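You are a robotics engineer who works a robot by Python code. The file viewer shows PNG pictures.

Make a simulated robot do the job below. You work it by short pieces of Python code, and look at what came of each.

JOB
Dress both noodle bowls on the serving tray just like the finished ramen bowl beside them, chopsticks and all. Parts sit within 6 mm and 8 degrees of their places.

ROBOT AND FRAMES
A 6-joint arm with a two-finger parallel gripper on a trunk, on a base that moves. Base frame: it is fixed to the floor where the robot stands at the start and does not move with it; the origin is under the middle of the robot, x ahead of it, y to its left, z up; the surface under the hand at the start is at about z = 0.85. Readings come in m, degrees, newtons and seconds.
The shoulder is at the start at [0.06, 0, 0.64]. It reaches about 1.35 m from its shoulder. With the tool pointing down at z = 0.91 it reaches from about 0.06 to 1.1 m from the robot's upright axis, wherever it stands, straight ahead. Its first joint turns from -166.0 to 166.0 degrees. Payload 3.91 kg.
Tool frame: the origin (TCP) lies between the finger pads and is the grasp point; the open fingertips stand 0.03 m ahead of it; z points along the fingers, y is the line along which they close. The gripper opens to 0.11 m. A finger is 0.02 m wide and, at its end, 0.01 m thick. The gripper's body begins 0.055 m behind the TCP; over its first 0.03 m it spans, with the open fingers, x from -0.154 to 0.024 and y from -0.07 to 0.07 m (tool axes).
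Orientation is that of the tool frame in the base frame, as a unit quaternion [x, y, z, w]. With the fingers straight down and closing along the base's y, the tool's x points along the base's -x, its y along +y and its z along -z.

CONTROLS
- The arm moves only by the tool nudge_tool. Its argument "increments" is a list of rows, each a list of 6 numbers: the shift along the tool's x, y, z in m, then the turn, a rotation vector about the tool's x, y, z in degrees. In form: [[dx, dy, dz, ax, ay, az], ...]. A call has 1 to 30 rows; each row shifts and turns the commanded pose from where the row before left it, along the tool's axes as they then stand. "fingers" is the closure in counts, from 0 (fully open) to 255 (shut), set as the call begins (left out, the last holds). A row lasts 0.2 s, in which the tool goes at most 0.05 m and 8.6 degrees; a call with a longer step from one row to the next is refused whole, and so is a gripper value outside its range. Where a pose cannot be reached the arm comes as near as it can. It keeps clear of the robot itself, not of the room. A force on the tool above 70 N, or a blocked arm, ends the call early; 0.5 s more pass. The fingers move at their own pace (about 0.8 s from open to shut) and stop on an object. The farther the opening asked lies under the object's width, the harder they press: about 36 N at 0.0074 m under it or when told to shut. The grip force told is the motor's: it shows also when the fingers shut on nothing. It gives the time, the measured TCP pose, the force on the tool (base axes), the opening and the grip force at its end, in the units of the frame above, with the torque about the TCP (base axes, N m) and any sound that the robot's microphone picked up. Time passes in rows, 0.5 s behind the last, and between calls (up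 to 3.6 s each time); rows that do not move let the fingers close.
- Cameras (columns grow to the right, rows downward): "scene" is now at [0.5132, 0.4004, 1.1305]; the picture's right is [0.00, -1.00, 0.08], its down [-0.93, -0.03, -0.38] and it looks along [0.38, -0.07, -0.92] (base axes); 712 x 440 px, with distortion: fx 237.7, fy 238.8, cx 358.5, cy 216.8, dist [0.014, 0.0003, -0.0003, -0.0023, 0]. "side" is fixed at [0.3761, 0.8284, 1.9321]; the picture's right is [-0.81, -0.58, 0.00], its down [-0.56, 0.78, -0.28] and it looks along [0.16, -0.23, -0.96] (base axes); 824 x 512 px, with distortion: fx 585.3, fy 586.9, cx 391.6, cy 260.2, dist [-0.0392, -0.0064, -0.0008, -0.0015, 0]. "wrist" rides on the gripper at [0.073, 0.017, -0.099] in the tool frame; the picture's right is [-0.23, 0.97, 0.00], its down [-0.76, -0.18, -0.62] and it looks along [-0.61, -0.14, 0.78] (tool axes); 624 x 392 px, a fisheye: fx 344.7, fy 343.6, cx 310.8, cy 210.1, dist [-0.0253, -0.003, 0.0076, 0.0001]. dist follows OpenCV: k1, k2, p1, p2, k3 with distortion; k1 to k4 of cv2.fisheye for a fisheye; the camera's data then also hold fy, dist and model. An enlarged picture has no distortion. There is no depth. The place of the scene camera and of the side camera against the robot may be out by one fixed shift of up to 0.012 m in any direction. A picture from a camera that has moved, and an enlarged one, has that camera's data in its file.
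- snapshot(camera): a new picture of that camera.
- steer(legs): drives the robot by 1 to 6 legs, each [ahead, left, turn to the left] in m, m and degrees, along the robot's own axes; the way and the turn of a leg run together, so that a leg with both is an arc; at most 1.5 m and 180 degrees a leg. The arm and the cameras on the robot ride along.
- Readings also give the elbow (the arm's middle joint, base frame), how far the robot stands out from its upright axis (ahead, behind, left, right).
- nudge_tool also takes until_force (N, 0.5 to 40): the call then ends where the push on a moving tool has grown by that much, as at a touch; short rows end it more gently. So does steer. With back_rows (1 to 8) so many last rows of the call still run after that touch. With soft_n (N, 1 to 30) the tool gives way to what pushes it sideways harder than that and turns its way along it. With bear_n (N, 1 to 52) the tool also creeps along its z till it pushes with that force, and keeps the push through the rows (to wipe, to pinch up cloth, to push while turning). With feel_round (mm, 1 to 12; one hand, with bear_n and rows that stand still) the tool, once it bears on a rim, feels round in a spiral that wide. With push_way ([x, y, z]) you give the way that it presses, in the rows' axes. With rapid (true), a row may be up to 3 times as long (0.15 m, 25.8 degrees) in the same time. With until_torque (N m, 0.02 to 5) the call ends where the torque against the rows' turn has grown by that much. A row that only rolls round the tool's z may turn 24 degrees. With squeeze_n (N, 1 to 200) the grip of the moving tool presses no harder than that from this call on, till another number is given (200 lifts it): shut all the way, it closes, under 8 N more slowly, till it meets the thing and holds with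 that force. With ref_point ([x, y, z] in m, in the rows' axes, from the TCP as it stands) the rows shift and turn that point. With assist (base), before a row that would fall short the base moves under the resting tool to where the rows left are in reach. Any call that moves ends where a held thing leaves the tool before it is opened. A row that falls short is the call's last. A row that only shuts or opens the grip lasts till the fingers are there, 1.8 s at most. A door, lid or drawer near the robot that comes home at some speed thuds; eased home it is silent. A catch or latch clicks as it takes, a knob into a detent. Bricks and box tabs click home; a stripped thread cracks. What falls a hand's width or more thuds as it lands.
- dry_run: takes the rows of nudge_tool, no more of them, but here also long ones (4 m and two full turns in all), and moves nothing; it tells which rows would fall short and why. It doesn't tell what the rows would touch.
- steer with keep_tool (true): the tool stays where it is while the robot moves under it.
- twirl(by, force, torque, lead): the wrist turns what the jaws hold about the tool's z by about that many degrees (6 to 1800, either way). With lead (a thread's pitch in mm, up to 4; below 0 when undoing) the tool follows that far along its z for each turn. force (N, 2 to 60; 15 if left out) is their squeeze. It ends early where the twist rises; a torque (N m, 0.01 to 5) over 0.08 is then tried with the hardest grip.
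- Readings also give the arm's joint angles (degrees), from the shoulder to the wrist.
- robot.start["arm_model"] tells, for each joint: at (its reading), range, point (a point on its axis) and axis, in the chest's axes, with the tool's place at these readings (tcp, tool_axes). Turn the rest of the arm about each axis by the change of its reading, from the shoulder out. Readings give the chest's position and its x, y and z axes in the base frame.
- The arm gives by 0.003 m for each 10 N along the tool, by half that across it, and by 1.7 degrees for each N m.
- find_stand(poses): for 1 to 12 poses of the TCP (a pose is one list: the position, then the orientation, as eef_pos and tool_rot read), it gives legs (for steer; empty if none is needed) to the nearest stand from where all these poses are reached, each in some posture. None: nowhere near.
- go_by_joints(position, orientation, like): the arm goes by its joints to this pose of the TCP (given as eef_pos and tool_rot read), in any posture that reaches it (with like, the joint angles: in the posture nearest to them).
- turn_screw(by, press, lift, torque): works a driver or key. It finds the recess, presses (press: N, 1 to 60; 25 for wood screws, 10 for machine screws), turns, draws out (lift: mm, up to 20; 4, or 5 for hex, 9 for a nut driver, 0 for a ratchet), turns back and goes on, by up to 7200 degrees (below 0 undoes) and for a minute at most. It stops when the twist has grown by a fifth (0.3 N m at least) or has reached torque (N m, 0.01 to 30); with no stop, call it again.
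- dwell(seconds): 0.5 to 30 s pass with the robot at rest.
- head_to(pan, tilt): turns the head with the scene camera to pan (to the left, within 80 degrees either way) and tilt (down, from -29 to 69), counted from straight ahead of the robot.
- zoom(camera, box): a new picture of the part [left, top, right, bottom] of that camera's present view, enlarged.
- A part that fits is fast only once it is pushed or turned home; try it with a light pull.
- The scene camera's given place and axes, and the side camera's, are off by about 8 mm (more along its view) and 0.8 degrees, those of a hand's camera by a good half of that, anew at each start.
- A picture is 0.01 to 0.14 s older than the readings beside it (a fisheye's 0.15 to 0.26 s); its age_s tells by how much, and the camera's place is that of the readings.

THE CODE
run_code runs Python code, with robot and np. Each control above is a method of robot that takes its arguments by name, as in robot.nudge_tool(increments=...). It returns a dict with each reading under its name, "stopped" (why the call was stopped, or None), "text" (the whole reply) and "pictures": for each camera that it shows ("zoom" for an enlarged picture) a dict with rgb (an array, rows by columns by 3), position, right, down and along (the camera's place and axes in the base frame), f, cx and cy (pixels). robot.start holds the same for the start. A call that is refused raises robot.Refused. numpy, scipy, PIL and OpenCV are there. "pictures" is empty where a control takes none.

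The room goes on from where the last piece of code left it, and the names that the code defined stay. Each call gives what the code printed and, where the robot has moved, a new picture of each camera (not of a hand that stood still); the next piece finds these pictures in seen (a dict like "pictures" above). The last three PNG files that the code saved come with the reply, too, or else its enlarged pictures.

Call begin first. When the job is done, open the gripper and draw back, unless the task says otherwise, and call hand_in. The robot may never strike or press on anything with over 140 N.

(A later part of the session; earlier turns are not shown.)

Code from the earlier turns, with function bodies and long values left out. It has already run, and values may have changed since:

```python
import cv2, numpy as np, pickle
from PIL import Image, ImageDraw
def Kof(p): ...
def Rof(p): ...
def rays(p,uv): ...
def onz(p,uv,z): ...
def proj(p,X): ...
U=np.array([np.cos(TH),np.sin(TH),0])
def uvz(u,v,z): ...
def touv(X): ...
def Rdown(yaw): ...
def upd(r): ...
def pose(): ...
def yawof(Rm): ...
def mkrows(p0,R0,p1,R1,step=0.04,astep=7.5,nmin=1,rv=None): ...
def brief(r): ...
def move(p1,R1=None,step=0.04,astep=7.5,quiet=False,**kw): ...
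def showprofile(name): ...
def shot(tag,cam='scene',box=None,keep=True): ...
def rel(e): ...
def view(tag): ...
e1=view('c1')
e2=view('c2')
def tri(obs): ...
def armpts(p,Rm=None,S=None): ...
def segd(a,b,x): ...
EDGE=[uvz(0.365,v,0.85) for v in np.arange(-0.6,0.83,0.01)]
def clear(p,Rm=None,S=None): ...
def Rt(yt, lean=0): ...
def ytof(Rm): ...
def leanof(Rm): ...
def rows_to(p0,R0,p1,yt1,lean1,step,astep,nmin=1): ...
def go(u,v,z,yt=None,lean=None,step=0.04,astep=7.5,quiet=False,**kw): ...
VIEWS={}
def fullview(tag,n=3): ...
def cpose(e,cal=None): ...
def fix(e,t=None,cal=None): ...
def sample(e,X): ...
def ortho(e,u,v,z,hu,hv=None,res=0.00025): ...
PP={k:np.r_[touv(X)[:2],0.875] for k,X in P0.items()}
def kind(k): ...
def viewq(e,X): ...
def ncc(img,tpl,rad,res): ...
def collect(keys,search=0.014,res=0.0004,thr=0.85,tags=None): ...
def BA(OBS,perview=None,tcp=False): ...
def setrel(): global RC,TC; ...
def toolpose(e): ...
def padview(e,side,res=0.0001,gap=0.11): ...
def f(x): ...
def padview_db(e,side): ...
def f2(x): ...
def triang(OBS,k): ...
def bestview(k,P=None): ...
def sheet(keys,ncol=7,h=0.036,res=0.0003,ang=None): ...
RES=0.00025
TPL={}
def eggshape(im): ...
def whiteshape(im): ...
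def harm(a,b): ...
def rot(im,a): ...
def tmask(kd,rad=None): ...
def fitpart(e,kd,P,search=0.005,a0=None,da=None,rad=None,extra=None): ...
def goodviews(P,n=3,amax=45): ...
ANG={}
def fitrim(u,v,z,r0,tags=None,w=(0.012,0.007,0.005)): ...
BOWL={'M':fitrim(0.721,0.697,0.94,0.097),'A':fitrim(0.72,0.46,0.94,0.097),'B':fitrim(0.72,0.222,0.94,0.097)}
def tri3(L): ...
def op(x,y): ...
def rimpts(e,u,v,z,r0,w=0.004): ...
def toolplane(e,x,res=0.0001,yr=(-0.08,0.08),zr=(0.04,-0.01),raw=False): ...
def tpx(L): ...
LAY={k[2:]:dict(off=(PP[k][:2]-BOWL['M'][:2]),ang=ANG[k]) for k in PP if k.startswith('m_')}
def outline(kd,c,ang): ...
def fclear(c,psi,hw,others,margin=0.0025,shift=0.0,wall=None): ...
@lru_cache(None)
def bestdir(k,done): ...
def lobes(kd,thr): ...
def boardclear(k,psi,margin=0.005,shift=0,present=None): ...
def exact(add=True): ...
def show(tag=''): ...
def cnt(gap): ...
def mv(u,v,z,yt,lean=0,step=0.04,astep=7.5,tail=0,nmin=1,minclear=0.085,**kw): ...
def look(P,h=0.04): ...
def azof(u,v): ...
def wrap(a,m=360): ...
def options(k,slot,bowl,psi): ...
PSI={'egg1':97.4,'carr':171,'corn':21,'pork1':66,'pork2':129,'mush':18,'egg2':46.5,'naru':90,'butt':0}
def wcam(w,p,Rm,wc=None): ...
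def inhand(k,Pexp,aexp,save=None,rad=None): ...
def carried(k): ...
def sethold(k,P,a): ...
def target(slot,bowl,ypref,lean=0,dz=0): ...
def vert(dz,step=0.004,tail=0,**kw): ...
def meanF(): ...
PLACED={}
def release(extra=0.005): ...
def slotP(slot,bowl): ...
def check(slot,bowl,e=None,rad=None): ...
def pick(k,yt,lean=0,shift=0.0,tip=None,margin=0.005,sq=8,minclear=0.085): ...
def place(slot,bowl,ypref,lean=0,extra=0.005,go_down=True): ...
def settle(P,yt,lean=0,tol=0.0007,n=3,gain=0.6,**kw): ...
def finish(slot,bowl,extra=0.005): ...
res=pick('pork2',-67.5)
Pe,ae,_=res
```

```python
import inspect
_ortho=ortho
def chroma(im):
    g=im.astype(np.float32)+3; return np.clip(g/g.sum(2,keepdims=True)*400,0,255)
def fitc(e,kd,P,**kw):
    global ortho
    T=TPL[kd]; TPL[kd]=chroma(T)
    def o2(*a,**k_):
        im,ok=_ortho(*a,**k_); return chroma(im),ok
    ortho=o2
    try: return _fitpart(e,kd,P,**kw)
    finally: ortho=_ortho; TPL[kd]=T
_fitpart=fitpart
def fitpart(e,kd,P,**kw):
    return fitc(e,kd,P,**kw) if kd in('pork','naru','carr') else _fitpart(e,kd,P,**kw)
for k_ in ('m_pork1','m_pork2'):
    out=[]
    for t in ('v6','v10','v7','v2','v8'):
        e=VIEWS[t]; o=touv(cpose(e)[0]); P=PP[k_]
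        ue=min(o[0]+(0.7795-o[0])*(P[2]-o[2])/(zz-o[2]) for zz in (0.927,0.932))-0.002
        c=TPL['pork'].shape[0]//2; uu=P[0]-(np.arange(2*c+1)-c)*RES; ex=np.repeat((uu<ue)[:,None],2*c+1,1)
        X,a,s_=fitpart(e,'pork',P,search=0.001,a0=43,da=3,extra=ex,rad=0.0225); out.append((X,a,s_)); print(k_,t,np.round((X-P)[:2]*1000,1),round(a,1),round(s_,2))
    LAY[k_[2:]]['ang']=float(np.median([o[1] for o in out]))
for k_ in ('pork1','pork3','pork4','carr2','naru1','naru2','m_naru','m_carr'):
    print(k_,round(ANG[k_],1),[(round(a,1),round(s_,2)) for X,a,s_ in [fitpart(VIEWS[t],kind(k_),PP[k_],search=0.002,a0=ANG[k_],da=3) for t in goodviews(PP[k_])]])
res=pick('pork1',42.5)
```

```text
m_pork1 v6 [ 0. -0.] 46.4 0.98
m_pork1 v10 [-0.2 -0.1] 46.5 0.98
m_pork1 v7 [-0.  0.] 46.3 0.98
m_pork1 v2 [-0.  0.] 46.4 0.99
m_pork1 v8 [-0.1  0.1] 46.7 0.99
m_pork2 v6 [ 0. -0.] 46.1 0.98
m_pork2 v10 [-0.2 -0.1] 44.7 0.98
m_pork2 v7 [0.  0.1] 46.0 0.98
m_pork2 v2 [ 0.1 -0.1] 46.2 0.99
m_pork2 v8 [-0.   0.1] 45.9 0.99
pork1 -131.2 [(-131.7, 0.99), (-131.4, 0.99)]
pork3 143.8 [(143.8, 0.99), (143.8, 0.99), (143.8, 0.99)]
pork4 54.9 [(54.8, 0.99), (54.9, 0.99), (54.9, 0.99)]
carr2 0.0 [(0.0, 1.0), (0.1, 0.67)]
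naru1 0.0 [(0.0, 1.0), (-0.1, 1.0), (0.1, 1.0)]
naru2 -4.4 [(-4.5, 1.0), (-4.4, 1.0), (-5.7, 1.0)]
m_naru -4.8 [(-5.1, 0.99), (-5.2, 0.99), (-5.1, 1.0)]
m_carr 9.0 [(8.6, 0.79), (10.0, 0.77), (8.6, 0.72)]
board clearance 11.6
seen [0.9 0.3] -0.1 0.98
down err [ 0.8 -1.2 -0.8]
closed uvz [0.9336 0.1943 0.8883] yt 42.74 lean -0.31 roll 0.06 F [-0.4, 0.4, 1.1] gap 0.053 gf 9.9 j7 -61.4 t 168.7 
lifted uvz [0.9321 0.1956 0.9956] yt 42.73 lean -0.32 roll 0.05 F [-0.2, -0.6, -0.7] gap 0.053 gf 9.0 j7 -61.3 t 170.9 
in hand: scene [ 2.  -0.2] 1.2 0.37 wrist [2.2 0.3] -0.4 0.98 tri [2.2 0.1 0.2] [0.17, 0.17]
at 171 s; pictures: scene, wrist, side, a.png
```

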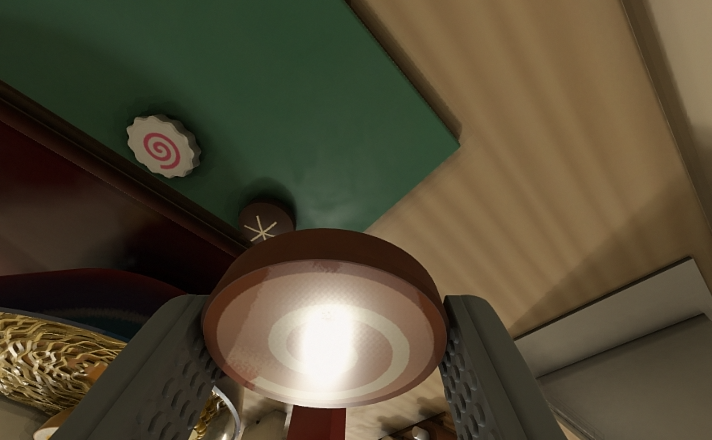

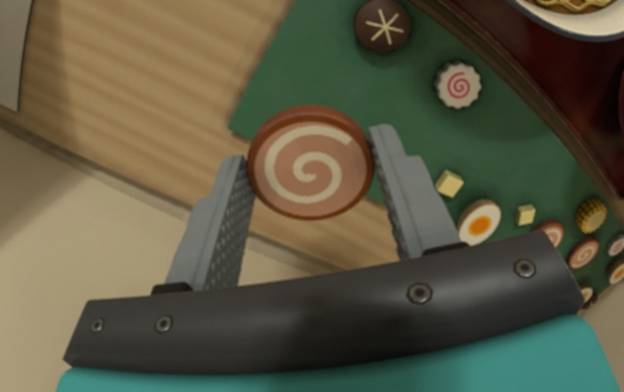

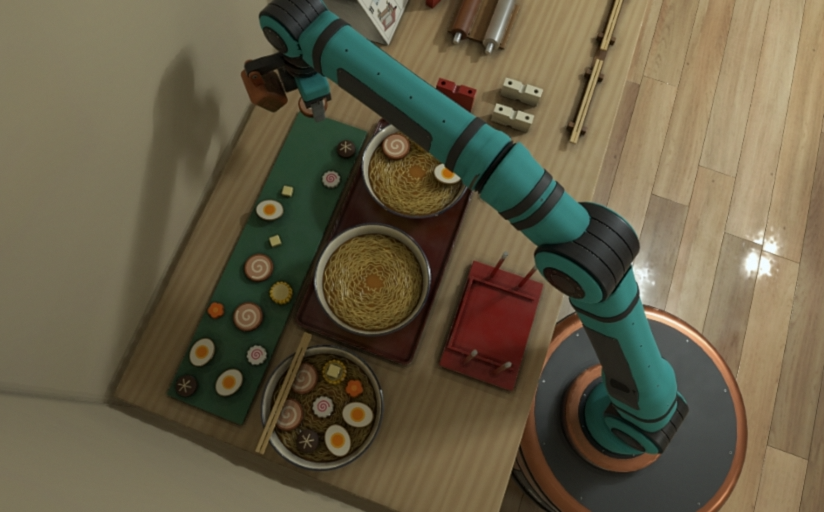

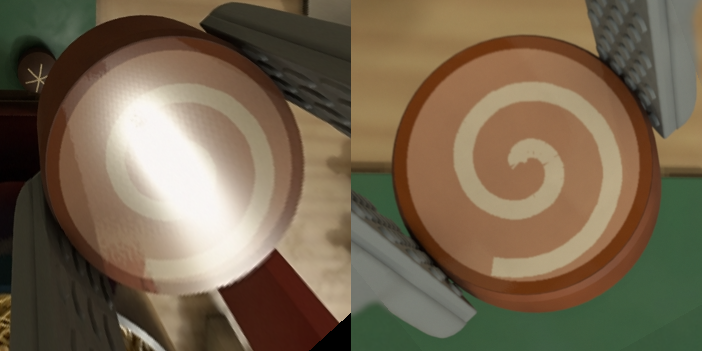

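```python
Pe,ae,_=res; sethold('pork1',Pe+[0.0019,0,0],ae-0.4)
place('pork2','B',-141); check('pork1','B')
```

```text
target [0.7679 0.2662 0.9415] -139.74685485453028
finger clearance 3.6
above uvz [0.7674 0.2664 0.9627] yt -139.66 lean 0.12 roll -0.26 F [-1.0, -0.6, -0.5] gap 0.053 gf 9.4 j7 122.3 t 177.9 
F [-0.15, -0.14, 0.09]
down err [0.2 0.5 1. ]
open uvz [0.7685 0.2664 0.9424] yt -139.68 lean 0.06 roll -0.34 F [-0.1, -1.0, 0.0] gap 0.0581 gf 0.1 j7 122.3 t 181.7 
CHECK B pork2 err mm [-0.1  0.4] deg 0.3 score 0.99
CHECK B pork1 err mm [ 0.7 -0.4] deg 0.0 score 1.00
at 184 s; pictures: scene, wrist, side, 533_zoom.png, 535_zoom.png
```

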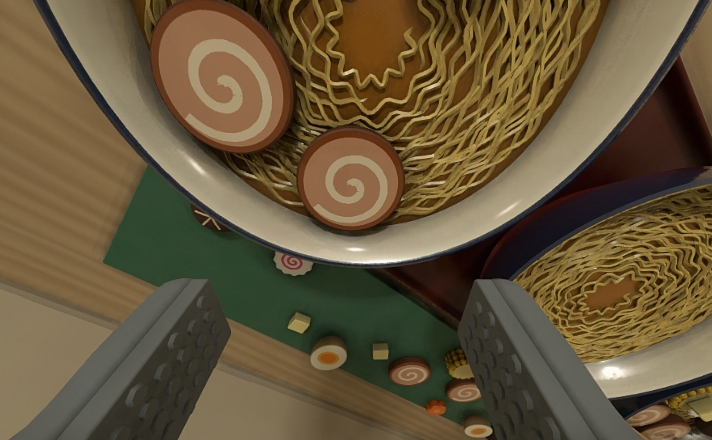

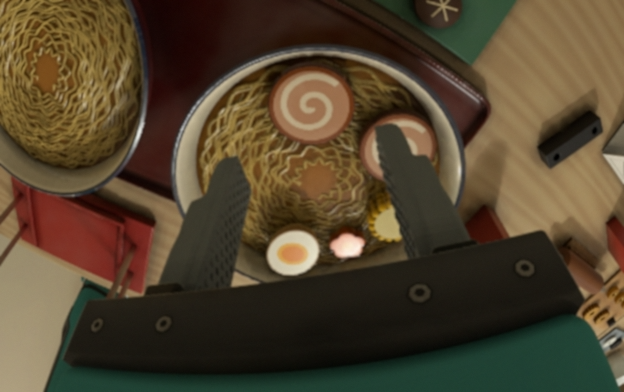

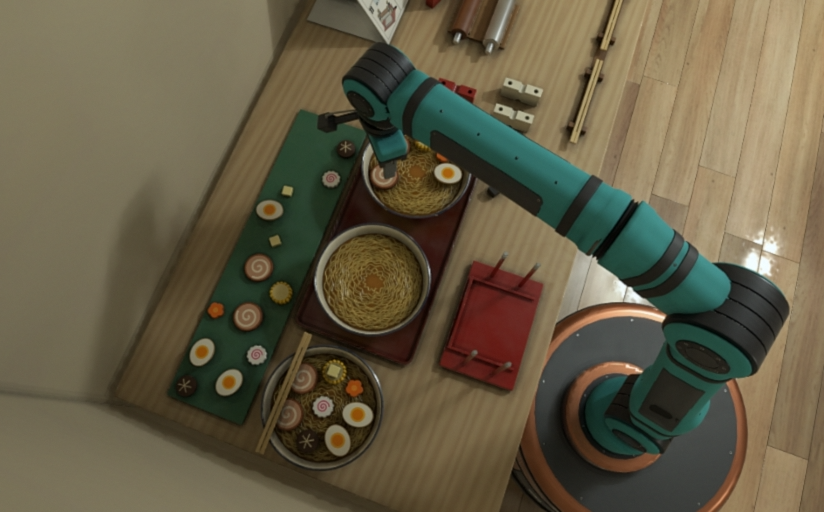

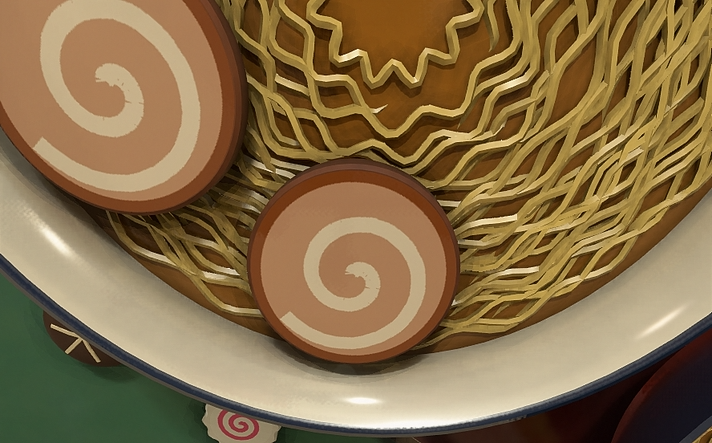

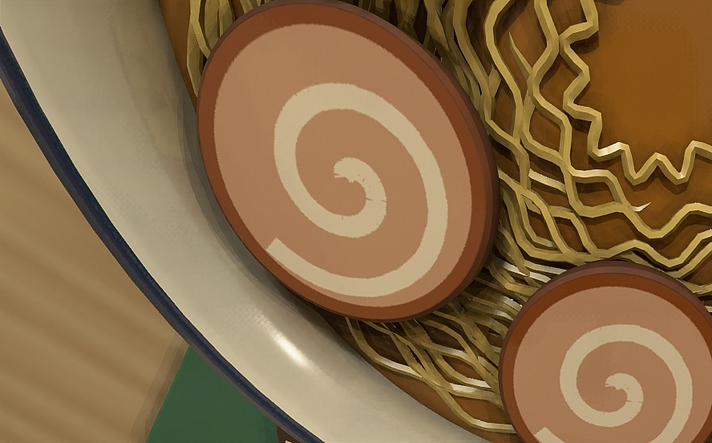

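```python
res=pick('mush1',8.3)
```

```text
board clearance 19.9
seen [1.  0.1] 0.0 0.95
down err [ 0.1 -0.1 -0.6]
closed uvz [0.8678 0.2128 0.8889] yt 8.20 lean -0.17 roll -0.02 F [0.1, -1.0, 1.9] gap 0.0367 gf 6.6 j7 -27.0 t 194.2 
lifted uvz [0.8692 0.2126 0.9945] yt 8.20 lean -0.15 roll 0.04 F [0.4, 0.3, 0.5] gap 0.0367 gf 6.2 j7 -27.0 t 196.6 
in hand: scene [ 0.4 -0.8] -0.5 0.54 wrist [ 1.6 -0.5] 0.1 0.92 tri [ 1.3 -0.6  0.4] [0.14, 0.14]
at 197 s; pictures: scene, wrist, side, a.png
```

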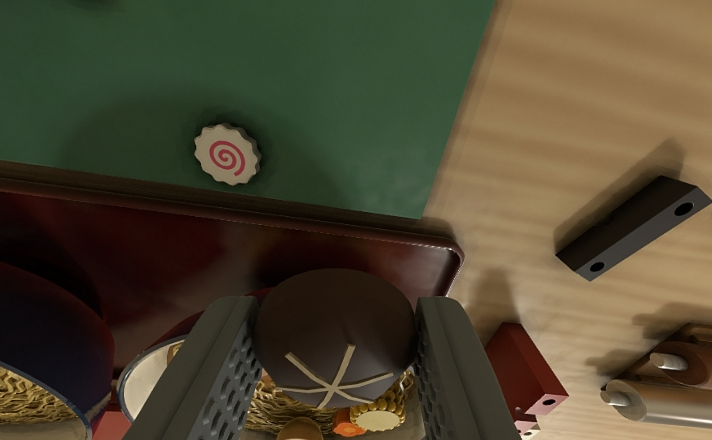

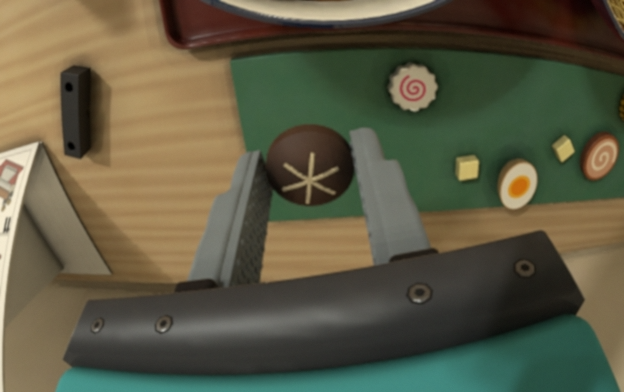

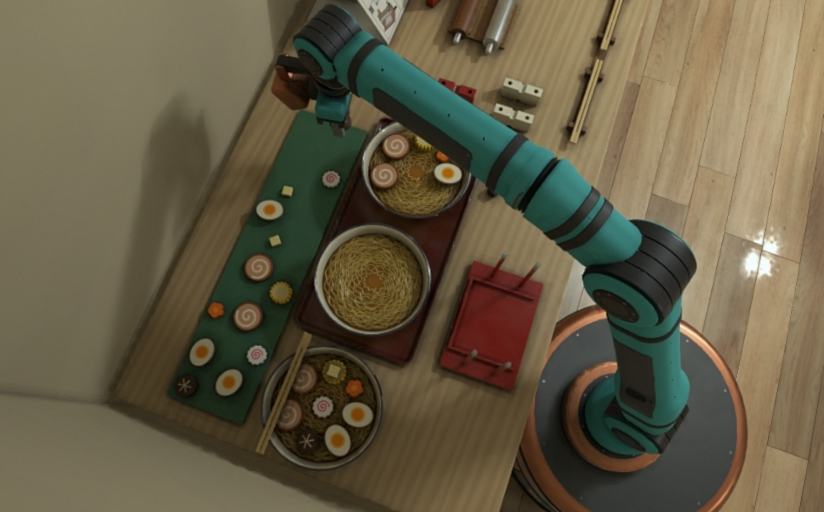

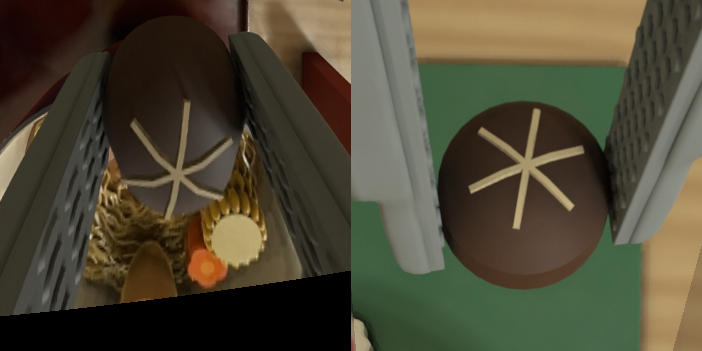

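```python
Pe,ae,_=res; sethold('mush1',Pe+[0.001,-0.0006,0],ae)
place('mush','B',-72)
def eggclear(bowl):
    for sh in (0,0.002,0.004,0.005,0.006,0.007):
        print(sh,[(o,round(1000*float(fclear(LAY['egg2']['off'],46.5,0.0201,[outline(kind(o),PLACED[bowl,o][0][:2]-BOWL[bowl][:2],PLACED[bowl,o][1])],margin=0.002,shift=sh)),1)) for o in ('egg1','mush')],round(1000*fclear(LAY['egg2']['off'],46.5,0.0201,[],margin=0.002,shift=sh,wall=0.0905),1))
eggclear('B')
```

```text
target [0.7183 0.2943 0.9421] -72.11726196045501
finger clearance 4.5
above uvz [0.7188 0.2944 0.9647] yt -72.10 lean 0.01 roll 0.26 F [0.3, 0.1, 0.0] gap 0.0367 gf 6.3 j7 55.8 t 200.9 
F [0.2, -0.01, -0.15]
down err [-0.9  0.1  0.7]
open uvz [0.7174 0.2945 0.9432] yt -72.11 lean 0.06 roll 0.23 F [-0.1, 0.6, 0.1] gap 0.0418 gf 0.0 j7 55.8 t 204.8 
CHECK B mush err mm [-0.9 -0.6] deg 0.3 score 0.92
0 [('egg1', 0.3), ('mush', -0.2)] 12.2
0.002 [('egg1', 1.5), ('mush', 0.6)] 10.4
0.004 [('egg1', 2.8), ('mush', 1.9)] 8.6
0.005 [('egg1', 3.6), ('mush', 2.8)] 7.7
0.006 [('egg1', 4.5), ('mush', 3.6)] 6.7
0.007 [('egg1', 5.2), ('mush', 4.4)] 5.8
at 207 s; pictures: scene, wrist, side, 597_zoom.png
```

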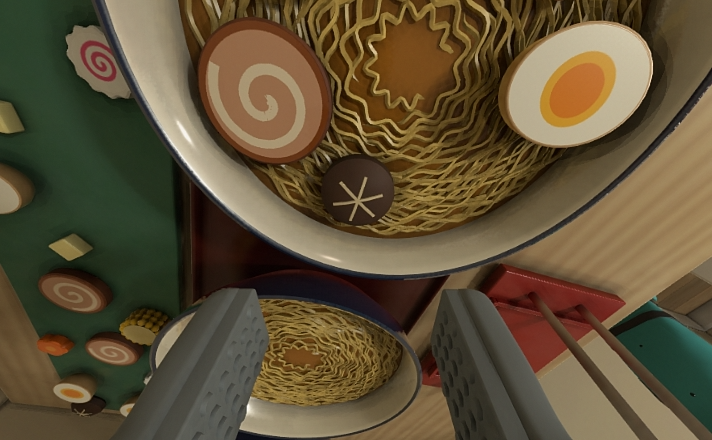

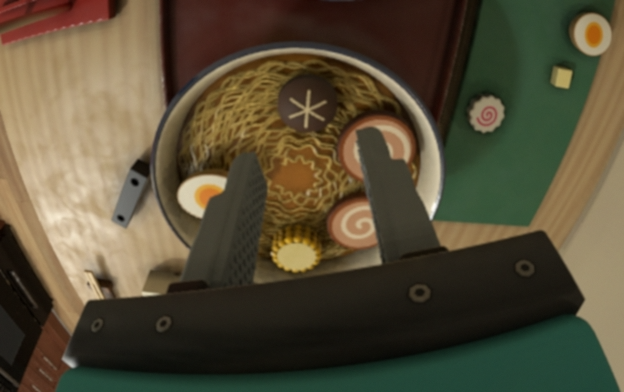

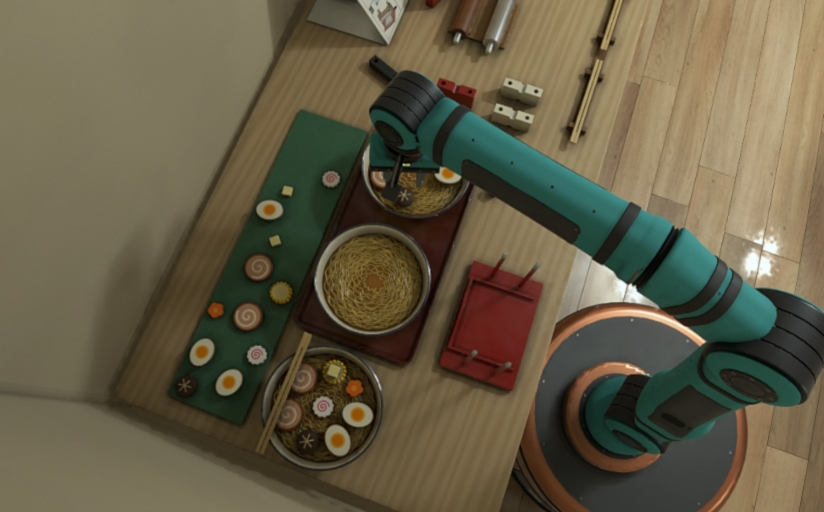

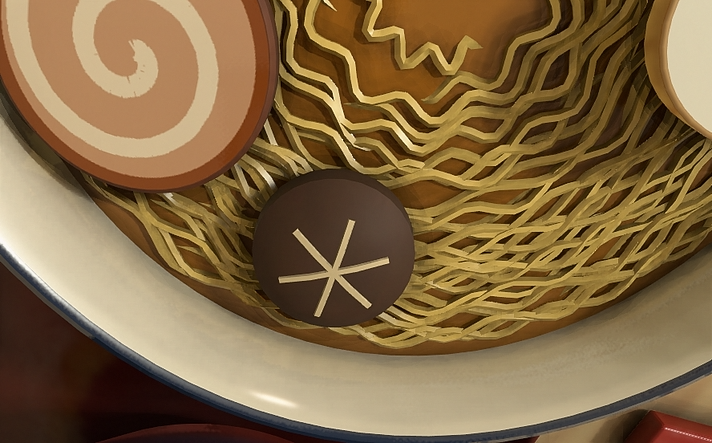

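```python
res=pick('egg1',13.7,shift=0.0055,tip=0.008)
```

```text
board clearance 6.6
seen [0.7 0.3] 0.4 0.99
down err [-0.1 -0.7  0.6]
closed uvz [0.9526 0.3879 0.8955] yt 13.63 lean -0.13 roll 0.20 F [0.3, -0.9, 0.6] gap 0.0386 gf 9.5 j7 -19.6 t 215.0 
lifted uvz [0.9508 0.3896 0.9961] yt 13.64 lean -0.15 roll 0.20 F [-0.1, -0.2, -0.3] gap 0.0386 gf 9.3 j7 -19.5 t 217.0 
in hand: scene [ 0.7 -0. ] 3.2 0.79 wrist [2.4 0.4] 1.0 0.86 tri [1.9 0.3 0.7] [0.14, 0.14]
at 217 s; pictures: scene, wrist, side, a.png
```

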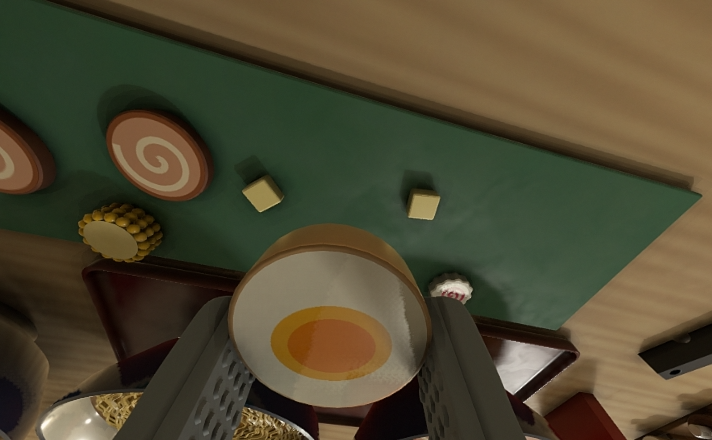

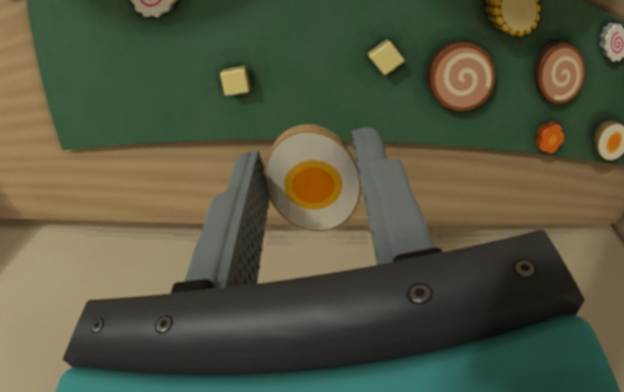

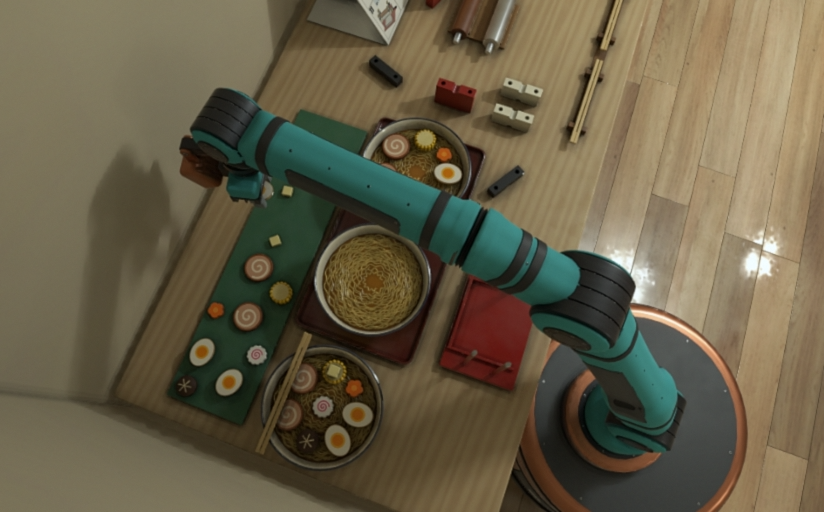

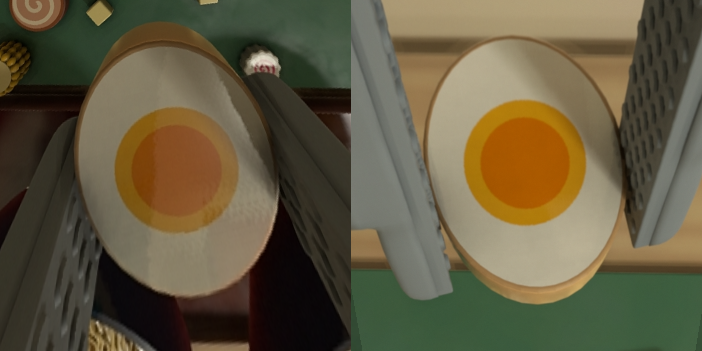

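```python
Pe,ae,_=res; sethold('egg1',Pe+[0.0017,0.0003,0],ae+1.7)
place('egg2','B',-43.5,extra=0.0045,go_down=False)
```

```text
target [0.6654 0.2798 0.9487] -45.2709669291406
finger clearance 3.8
above uvz [0.6654 0.2801 0.9705] yt -45.28 lean -0.21 roll -0.25 F [-0.6, 0.4, 0.7] gap 0.0386 gf 9.2 j7 26.5 t 219.9
at 220 s; pictures: scene, wrist, side
```

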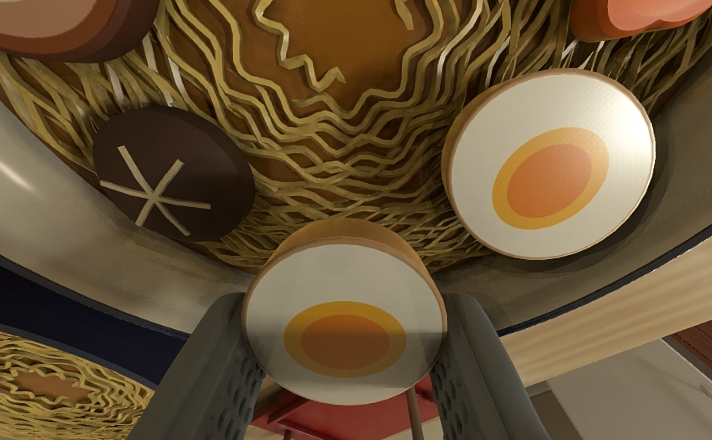

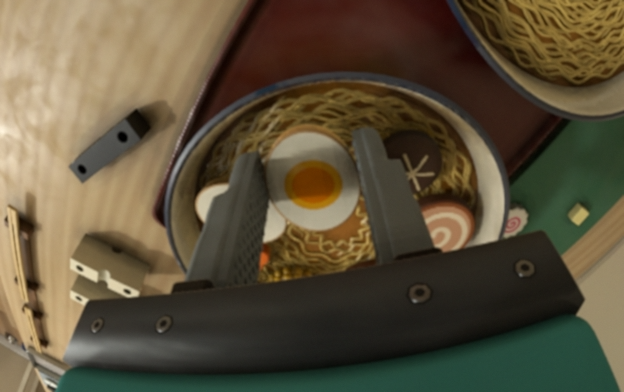

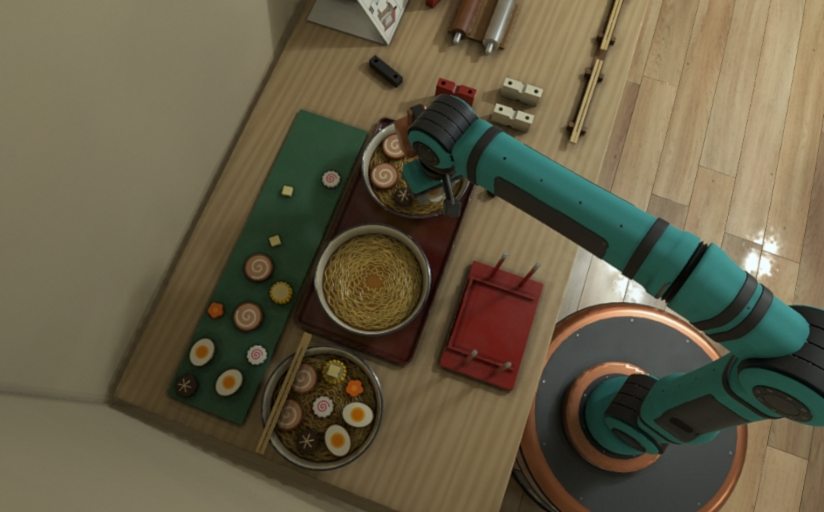

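```python
finish('egg2','B',extra=0.0045); check('egg1','B'); check('mush','B')
```

```text
F [-0.07, 0.15, 0.01]
down err [-0.2  1.   0.3]
open uvz [0.6649 0.2807 0.9491] yt -45.27 lean -0.12 roll -0.26 F [-0.1, 1.1, -0.3] gap 0.0427 gf 0.1 j7 26.6 t 223.4 
CHECK B egg2 err mm [-0.8  0.5] deg -1.7 score 1.00
CHECK B egg1 err mm [ 0.6 -0.5] deg -0.4 score 0.99
CHECK B mush err mm [-1.  -0.7] deg 0.3 score 0.92
at 225 s; pictures: scene, wrist, side, 652_zoom.png, 654_zoom.png, 656_zoom.png
```

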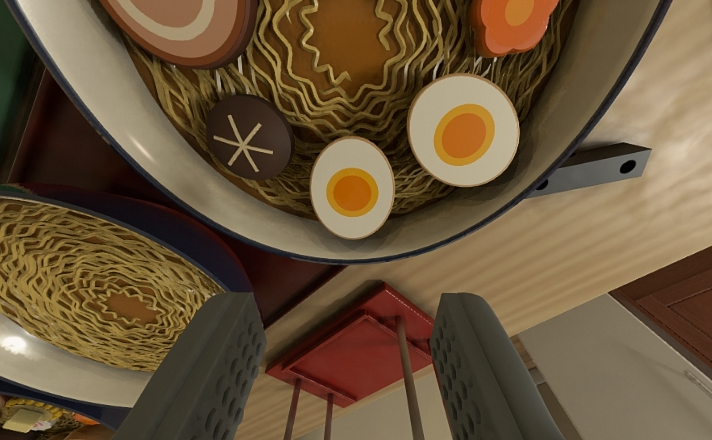

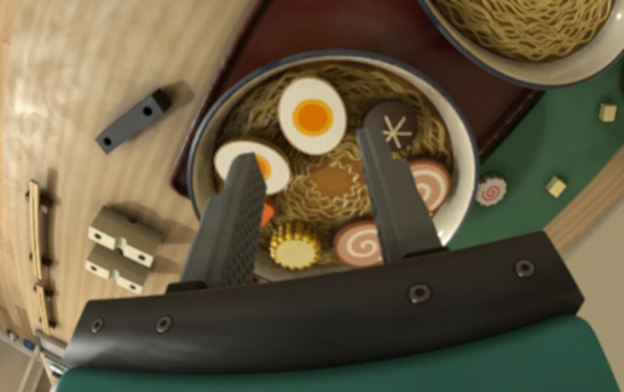

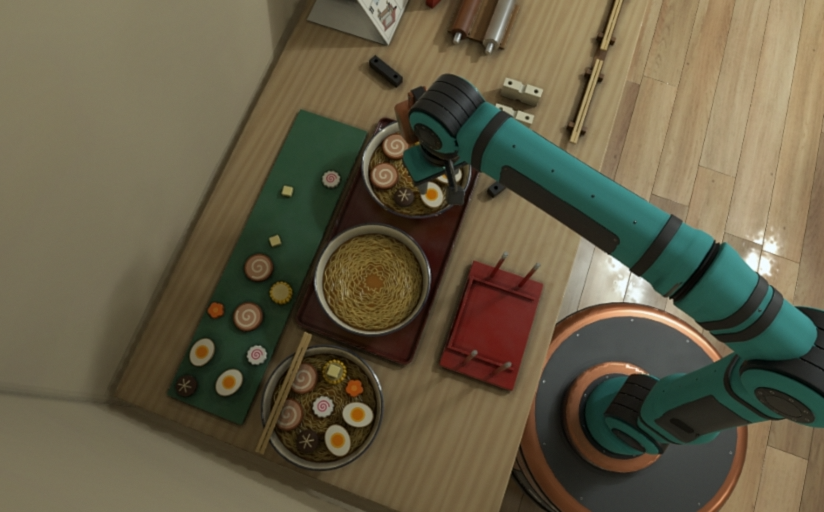

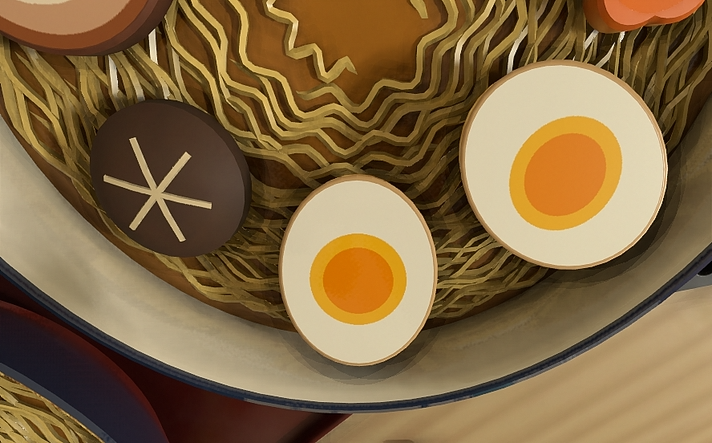

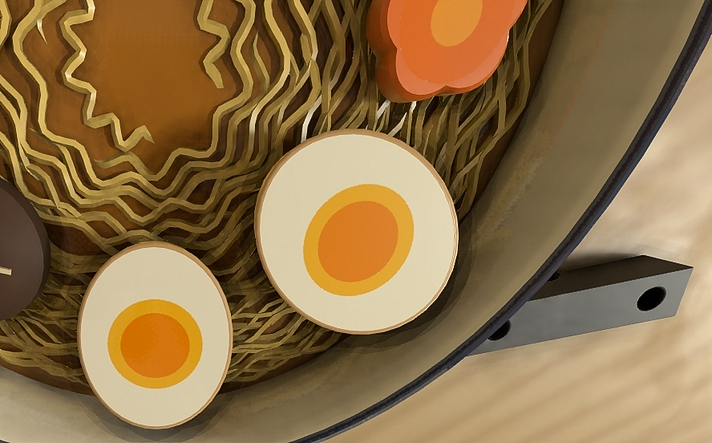

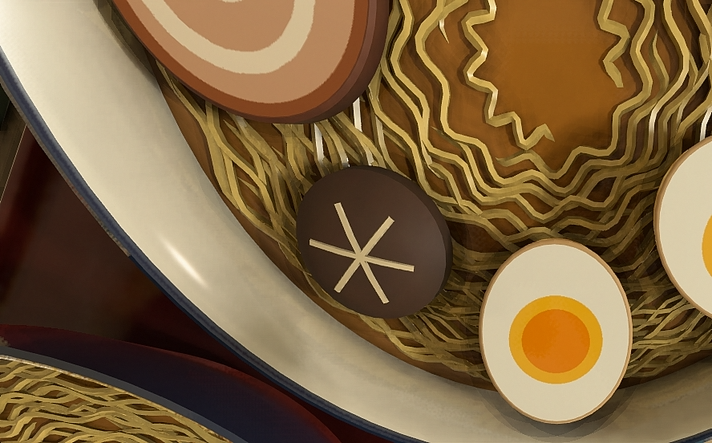

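```python
LAY['naru']['ang']=-5.0
res=pick('naru1',-10.6)
```

```text
board clearance 47.5
seen [0.7 0.1] 0.0 1.0
down err [-0.5  1.5  0.3]
closed uvz [0.8717 0.287  0.8892] yt -10.41 lean -0.24 roll -0.20 F [1.1, -0.2, 0.0] gap 0.0331 gf 7.8 j7 -3.2 t 232.8 
lifted uvz [0.8716 0.2872 0.9928] yt -10.41 lean -0.27 roll -0.20 F [0.0, -0.2, -0.9] gap 0.0331 gf 7.8 j7 -3.2 t 234.9 
in hand: scene [0.4 1. ] 0.9 0.96 wrist [2.1 0.9] 0.7 0.97 tri [1.6 0.9 0.7] [0.2, 0.2]
at 235 s; pictures: scene, wrist, side, a.png
```

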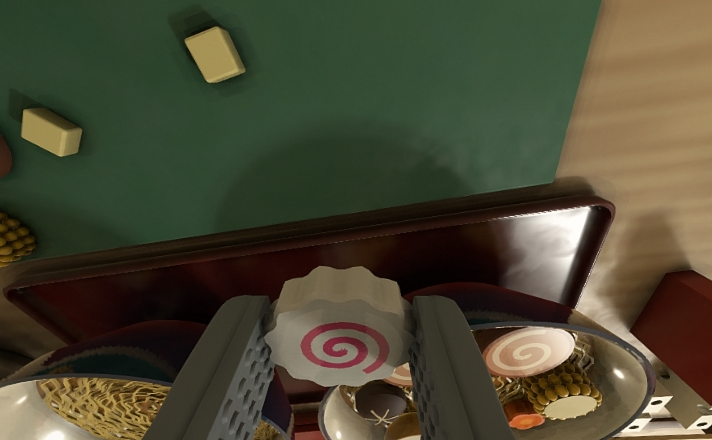

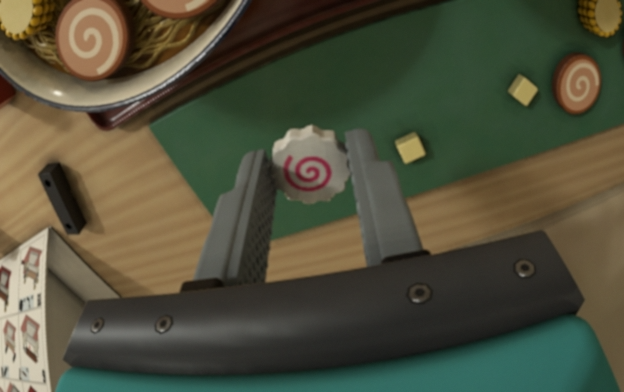

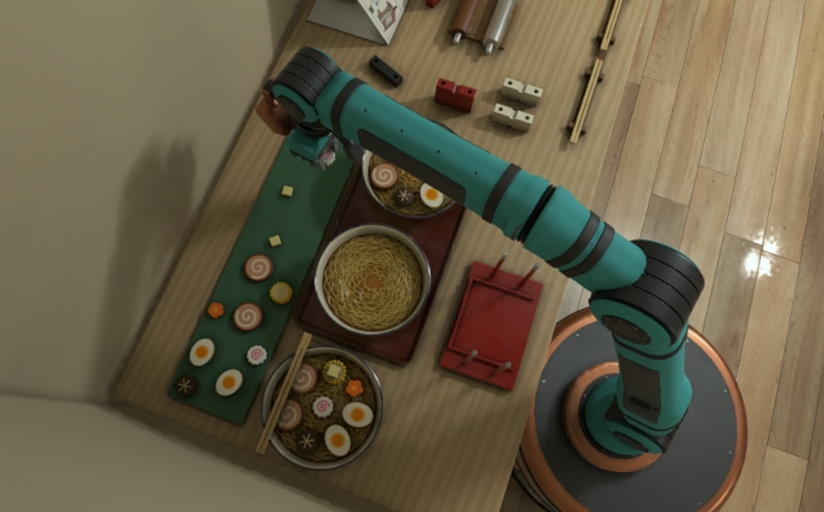

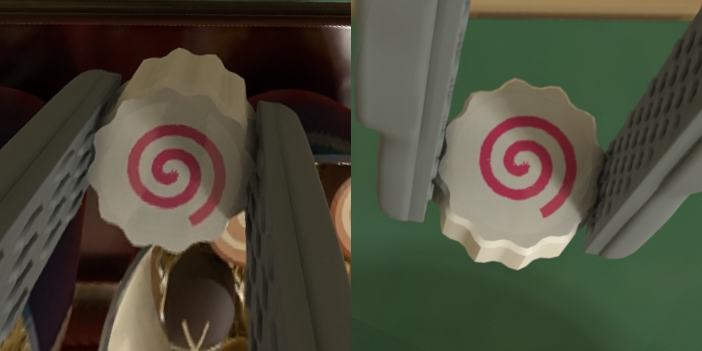

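```python
Pe,ae,_=res; sethold('naru1',Pe+[0.0011,0.0009,0],ae+0.8)
place('naru','B',-15.5)
res=pick('butt1',6.9)
```

```text
target [0.7136 0.2335 0.9424] -16.213236410531835
finger clearance 8.7
above uvz [0.7131 0.2332 0.9645] yt -16.24 lean -0.25 roll -0.34 F [0.4, -0.1, 0.2] gap 0.0331 gf 8.0 j7 -5.0 t 238.5 
F [-0.04, -0.18, 0.25]
down err [-0.4  0.4 -0.4]
open uvz [0.7135 0.2335 0.9414] yt -16.23 lean -0.15 roll -0.34 F [0.1, 0.2, 0.2] gap 0.0379 gf 0.0 j7 -4.9 t 242.0 
CHECK B naru err mm [-0.3  0.1] deg -1.5 score 1.00
board clearance 67.9
seen [0.8 0.3] -0.0 0.99
down err [-1.   0.3  0.7]
closed uvz [0.943  0.3379 0.8892] yt 7.23 lean 0.24 roll -0.17 F [0.8, 0.3, -0.1] gap 0.017 gf 9.1 j7 -16.4 t 251.4 
lifted uvz [0.9423 0.3391 0.9953] yt 7.23 lean 0.21 roll -0.17 F [-0.5, 0.0, -0.2] gap 0.017 gf 8.9 j7 -16.4 t 253.6 
in hand: scene [-1.1  1.9] 2.9 0.47 wrist [-2.8  1.1] 0.4 0.49 tri [-2.4  1.5 -0.7] [0.39, 0.39]
at 254 s; pictures: scene, wrist, side, a.png
```

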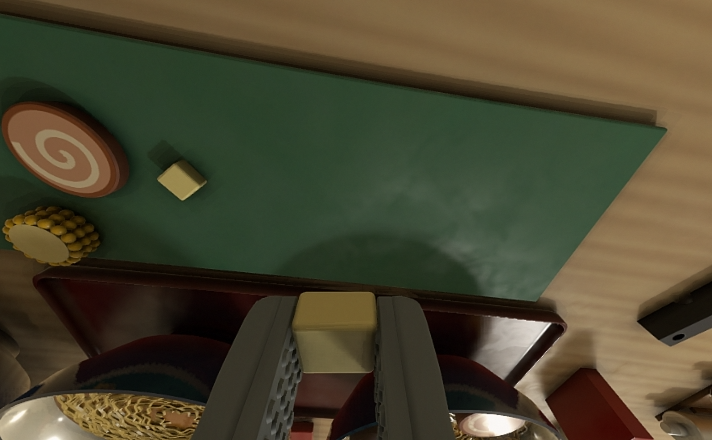

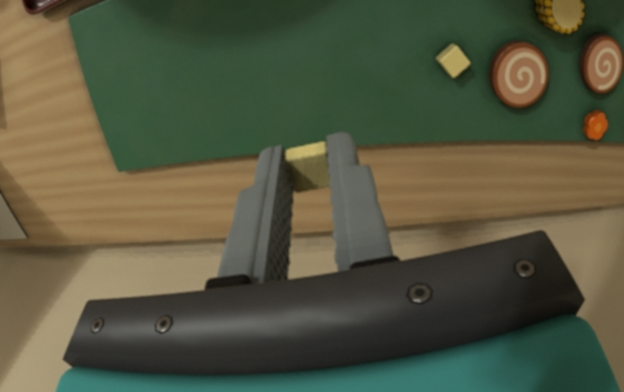

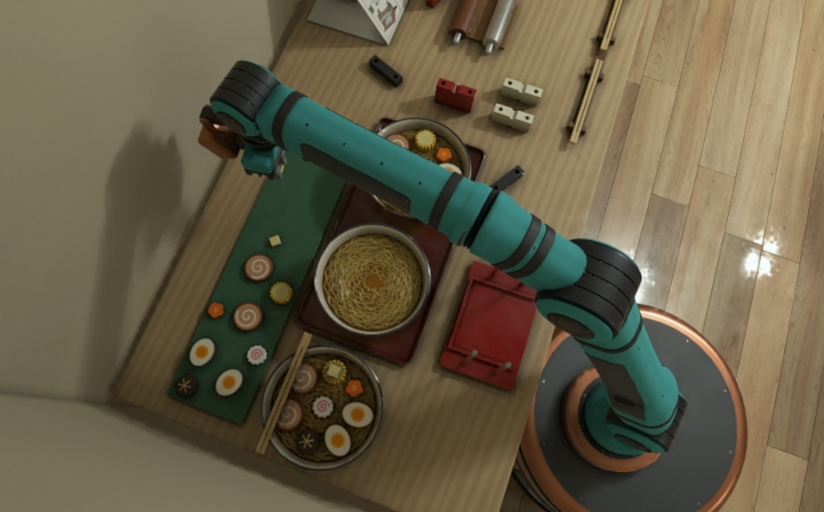

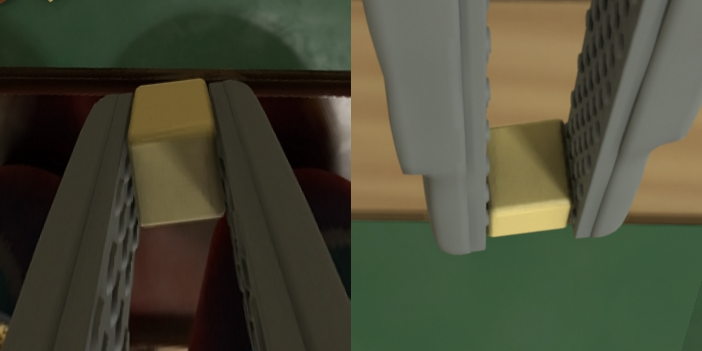

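```python
Pe,ae,_=res; sethold('butt1',Pe+[0.0008,-0.0002,0],ae+0.3)
place('butt','B',0)
mv(0.745,0.233,1.08,0,tail=3); e=fullview('B1')
for sl in LAY: check(sl,'B',e)
Image.fromarray(np.hstack([ortho(VIEWS['v7'],*BOWL['M'][:2],0.917,0.115,res=0.0004)[0],ortho(e,*BOWL['B'][:2],0.922,0.115,res=0.0004)[0]])).save('a.png')
```

```text
target [0.7158 0.1719 0.9608] -0.048617612108472485
above uvz [0.7151 0.1721 0.9726] yt 0.19 lean -0.10 roll 0.10 F [0.6, 0.9, 0.1] gap 0.017 gf 9.3 j7 -26.2 t 257.1 
F [0.31, -0.12, 0.12]
down err [ 0.4  1.1 -0.4]
open uvz [0.7164 0.1735 0.9609] yt 0.21 lean -0.04 roll 0.16 F [-0.1, 0.1, 0.2] gap 0.0222 gf 0.0 j7 -26.1 t 260.4 
CHECK B butt err mm [1.  0.5] deg 0.4 score 0.85
CHECK B pork1 err mm [ 0.6 -0.3] deg -0.0 score 0.99
CHECK B pork2 err mm [-0.1  0.5] deg 0.1 score 0.99
CHECK B corn err mm [-6.2 -3.6] deg -0.1 score 0.43
CHECK B carr err mm [6.7 1.6] deg 14.3 score 0.26
CHECK B naru err mm [-0.4  0.1] deg -1.4 score 1.00
CHECK B egg1 err mm [ 0.5 -0.4] deg -0.8 score 1.00
CHECK B egg2 err mm [-0.9  0.6] deg -1.7 score 1.00
CHECK B mush err mm [-0.8 -0.6] deg 0.2 score 0.91
CHECK B butt err mm [0.8 0.8] deg 1.3 score 0.86
at 264 s; pictures: scene, wrist, side, a.png
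```

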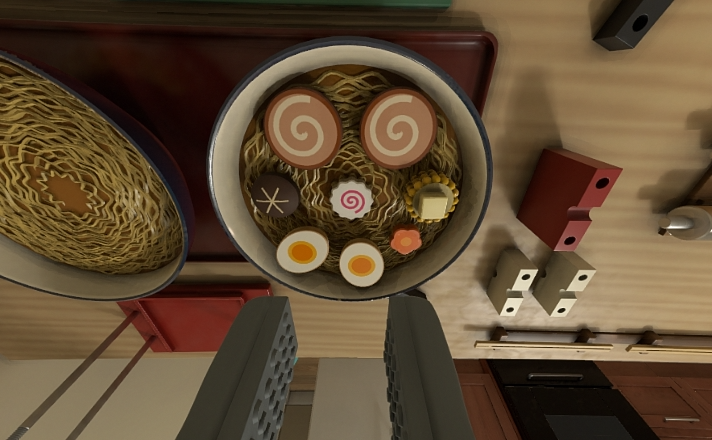

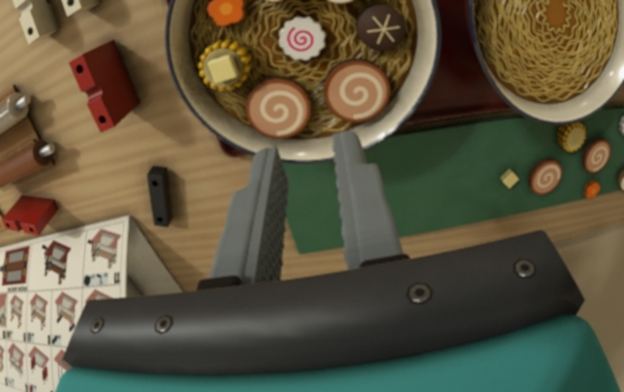

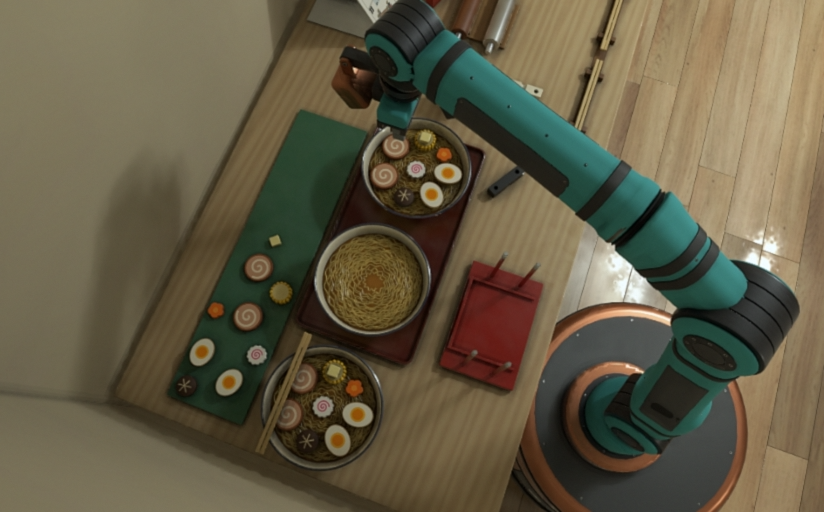

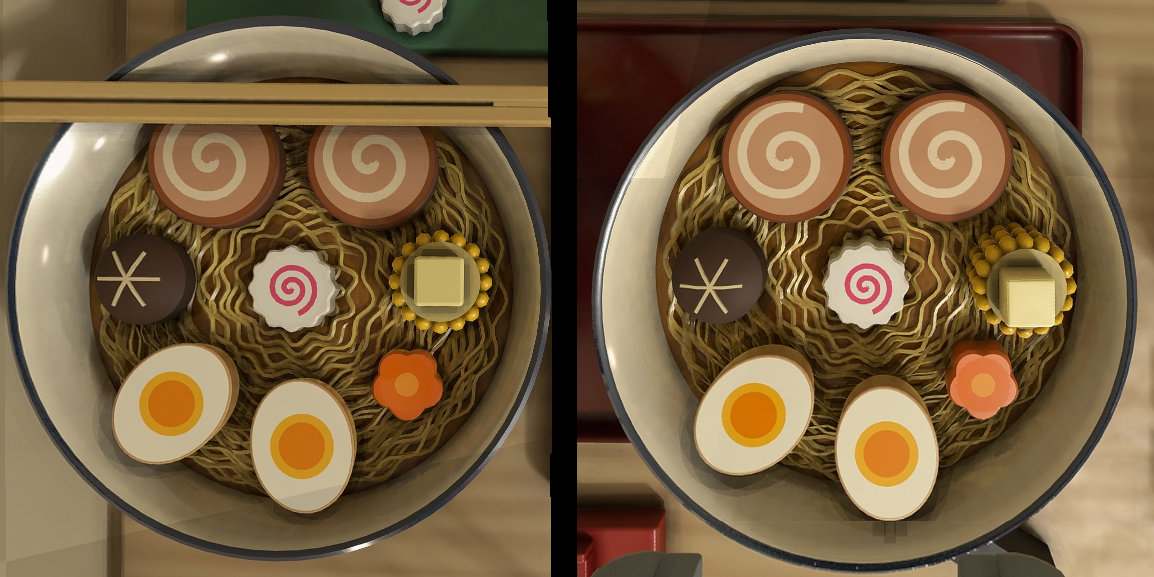

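```python
def fitpart(e,kd,P,**kw):
    return fitc(e,kd,P,**kw) if kd in('pork','naru') else _fitpart(e,kd,P,**kw)
check('carr','B',e)
PINS=[uvz(u,v,1.016) for u in (0.453,0.513) for v in (0.366,0.544)]
# re-measure pins with the calibrated camera
def zp(t,uv): return (fix(VIEWS[t]),uv)
print(tpx([(e1,(271,250)),(e2,(462,233))]),tpx([(e1,(280,287)),(e2,(517,234))]),tpx([(e1,(434,251)),(e2,(519,19))]),tpx([(e1,(427,290)),(e2,(607,17))]))
def gap2(p,Rm,S):
    a=armpts(p,Rm,S)
    if a is None: return None
    S,E,W=a; h=E-S; h[2]=0; h/=np.linalg.norm(h); n=np.cross([0,0,1],h); out=[]
    for x in PINS:
        d=x-E; ax=abs(d@n)-0.068; rad=np.linalg.norm(d-(d@n)*n)-0.064
        out.append(min(np.hypot(max(ax,0),max(rad,0)),segd(S,E,x)-0.055,segd(E,W,x)-0.055))
    return round(float(min(out))*1000),round(float(min(segd(S,E,x) for x in EDGE)-0.055)*1000)
for su,sv in [(0.0896,0.476),(0.09,0.52),(0.11,0.52),(0.13,0.52),(0.11,0.54),(0.13,0.50)]:
    S=uvz(su,sv,0.64)
    print(su,sv,[(k_,gap2(uvz(*PP[k_][:2],z),Rt(yt,l),S)) for k_,z,yt,l in [('egg3',0.892,-100,0),('egg4',0.892,-115,0),('carr2',0.889,0,0),('mush2',0.889,0,0),('mush2',0.889,0,-12)]])
print(Rt(0,-12).apply([0,0,1]),U)
```

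```text
CHECK B carr err mm [-0.6 -0.1] deg 0.6 score 0.82
(array([0.511 , 0.5394, 1.003 ]), [0.6, 0.7]) (array([0.4548, 0.5391, 1.0037]), [0.5, 0.6]) (array([0.5164, 0.3667, 1.0116]), [0.7, 1.2]) (array([0.4644, 0.3673, 1.0163]), [0.7, 1.2])
0.0896 0.476 [('egg3', (23, 48)), ('egg4', (82, 85)), ('carr2', (26, 47)), ('mush2', (11, 36)), ('mush2', (49, 63))]
0.09 0.52 [('egg3', (36, 52)), ('egg4', (93, 90)), ('carr2', (26, 50)), ('mush2', (33, 42)), ('mush2', (66, 68))]
0.11 0.52 [('egg3', (37, 48)), ('egg4', (92, 82)), ('carr2', (29, 45)), ('mush2', (34, 38)), ('mush2', (65, 63))]
0.13 0.52 [('egg3', (37, 42)), ('egg4', (89, 74)), ('carr2', (31, 40)), ('mush2', (33, 33)), ('mush2', (63, 55))]
0.11 0.54 [('egg3', (44, 49)), ('egg4', (98, 84)), ('carr2', (32, 46)), ('mush2', (44, 40)), ('mush2', (74, 65))]
0.13 0.5 [('egg3', (32, 40)), ('egg4', (84, 72)), ('carr2', (30, 39)), ('mush2', (24, 31)), ('mush2', (56, 53))]
[ 0.1999  0.0573 -0.9781] [0.9613 0.2756 0.    ]
at 264 s; pictures: none, as the robot has not moved
```

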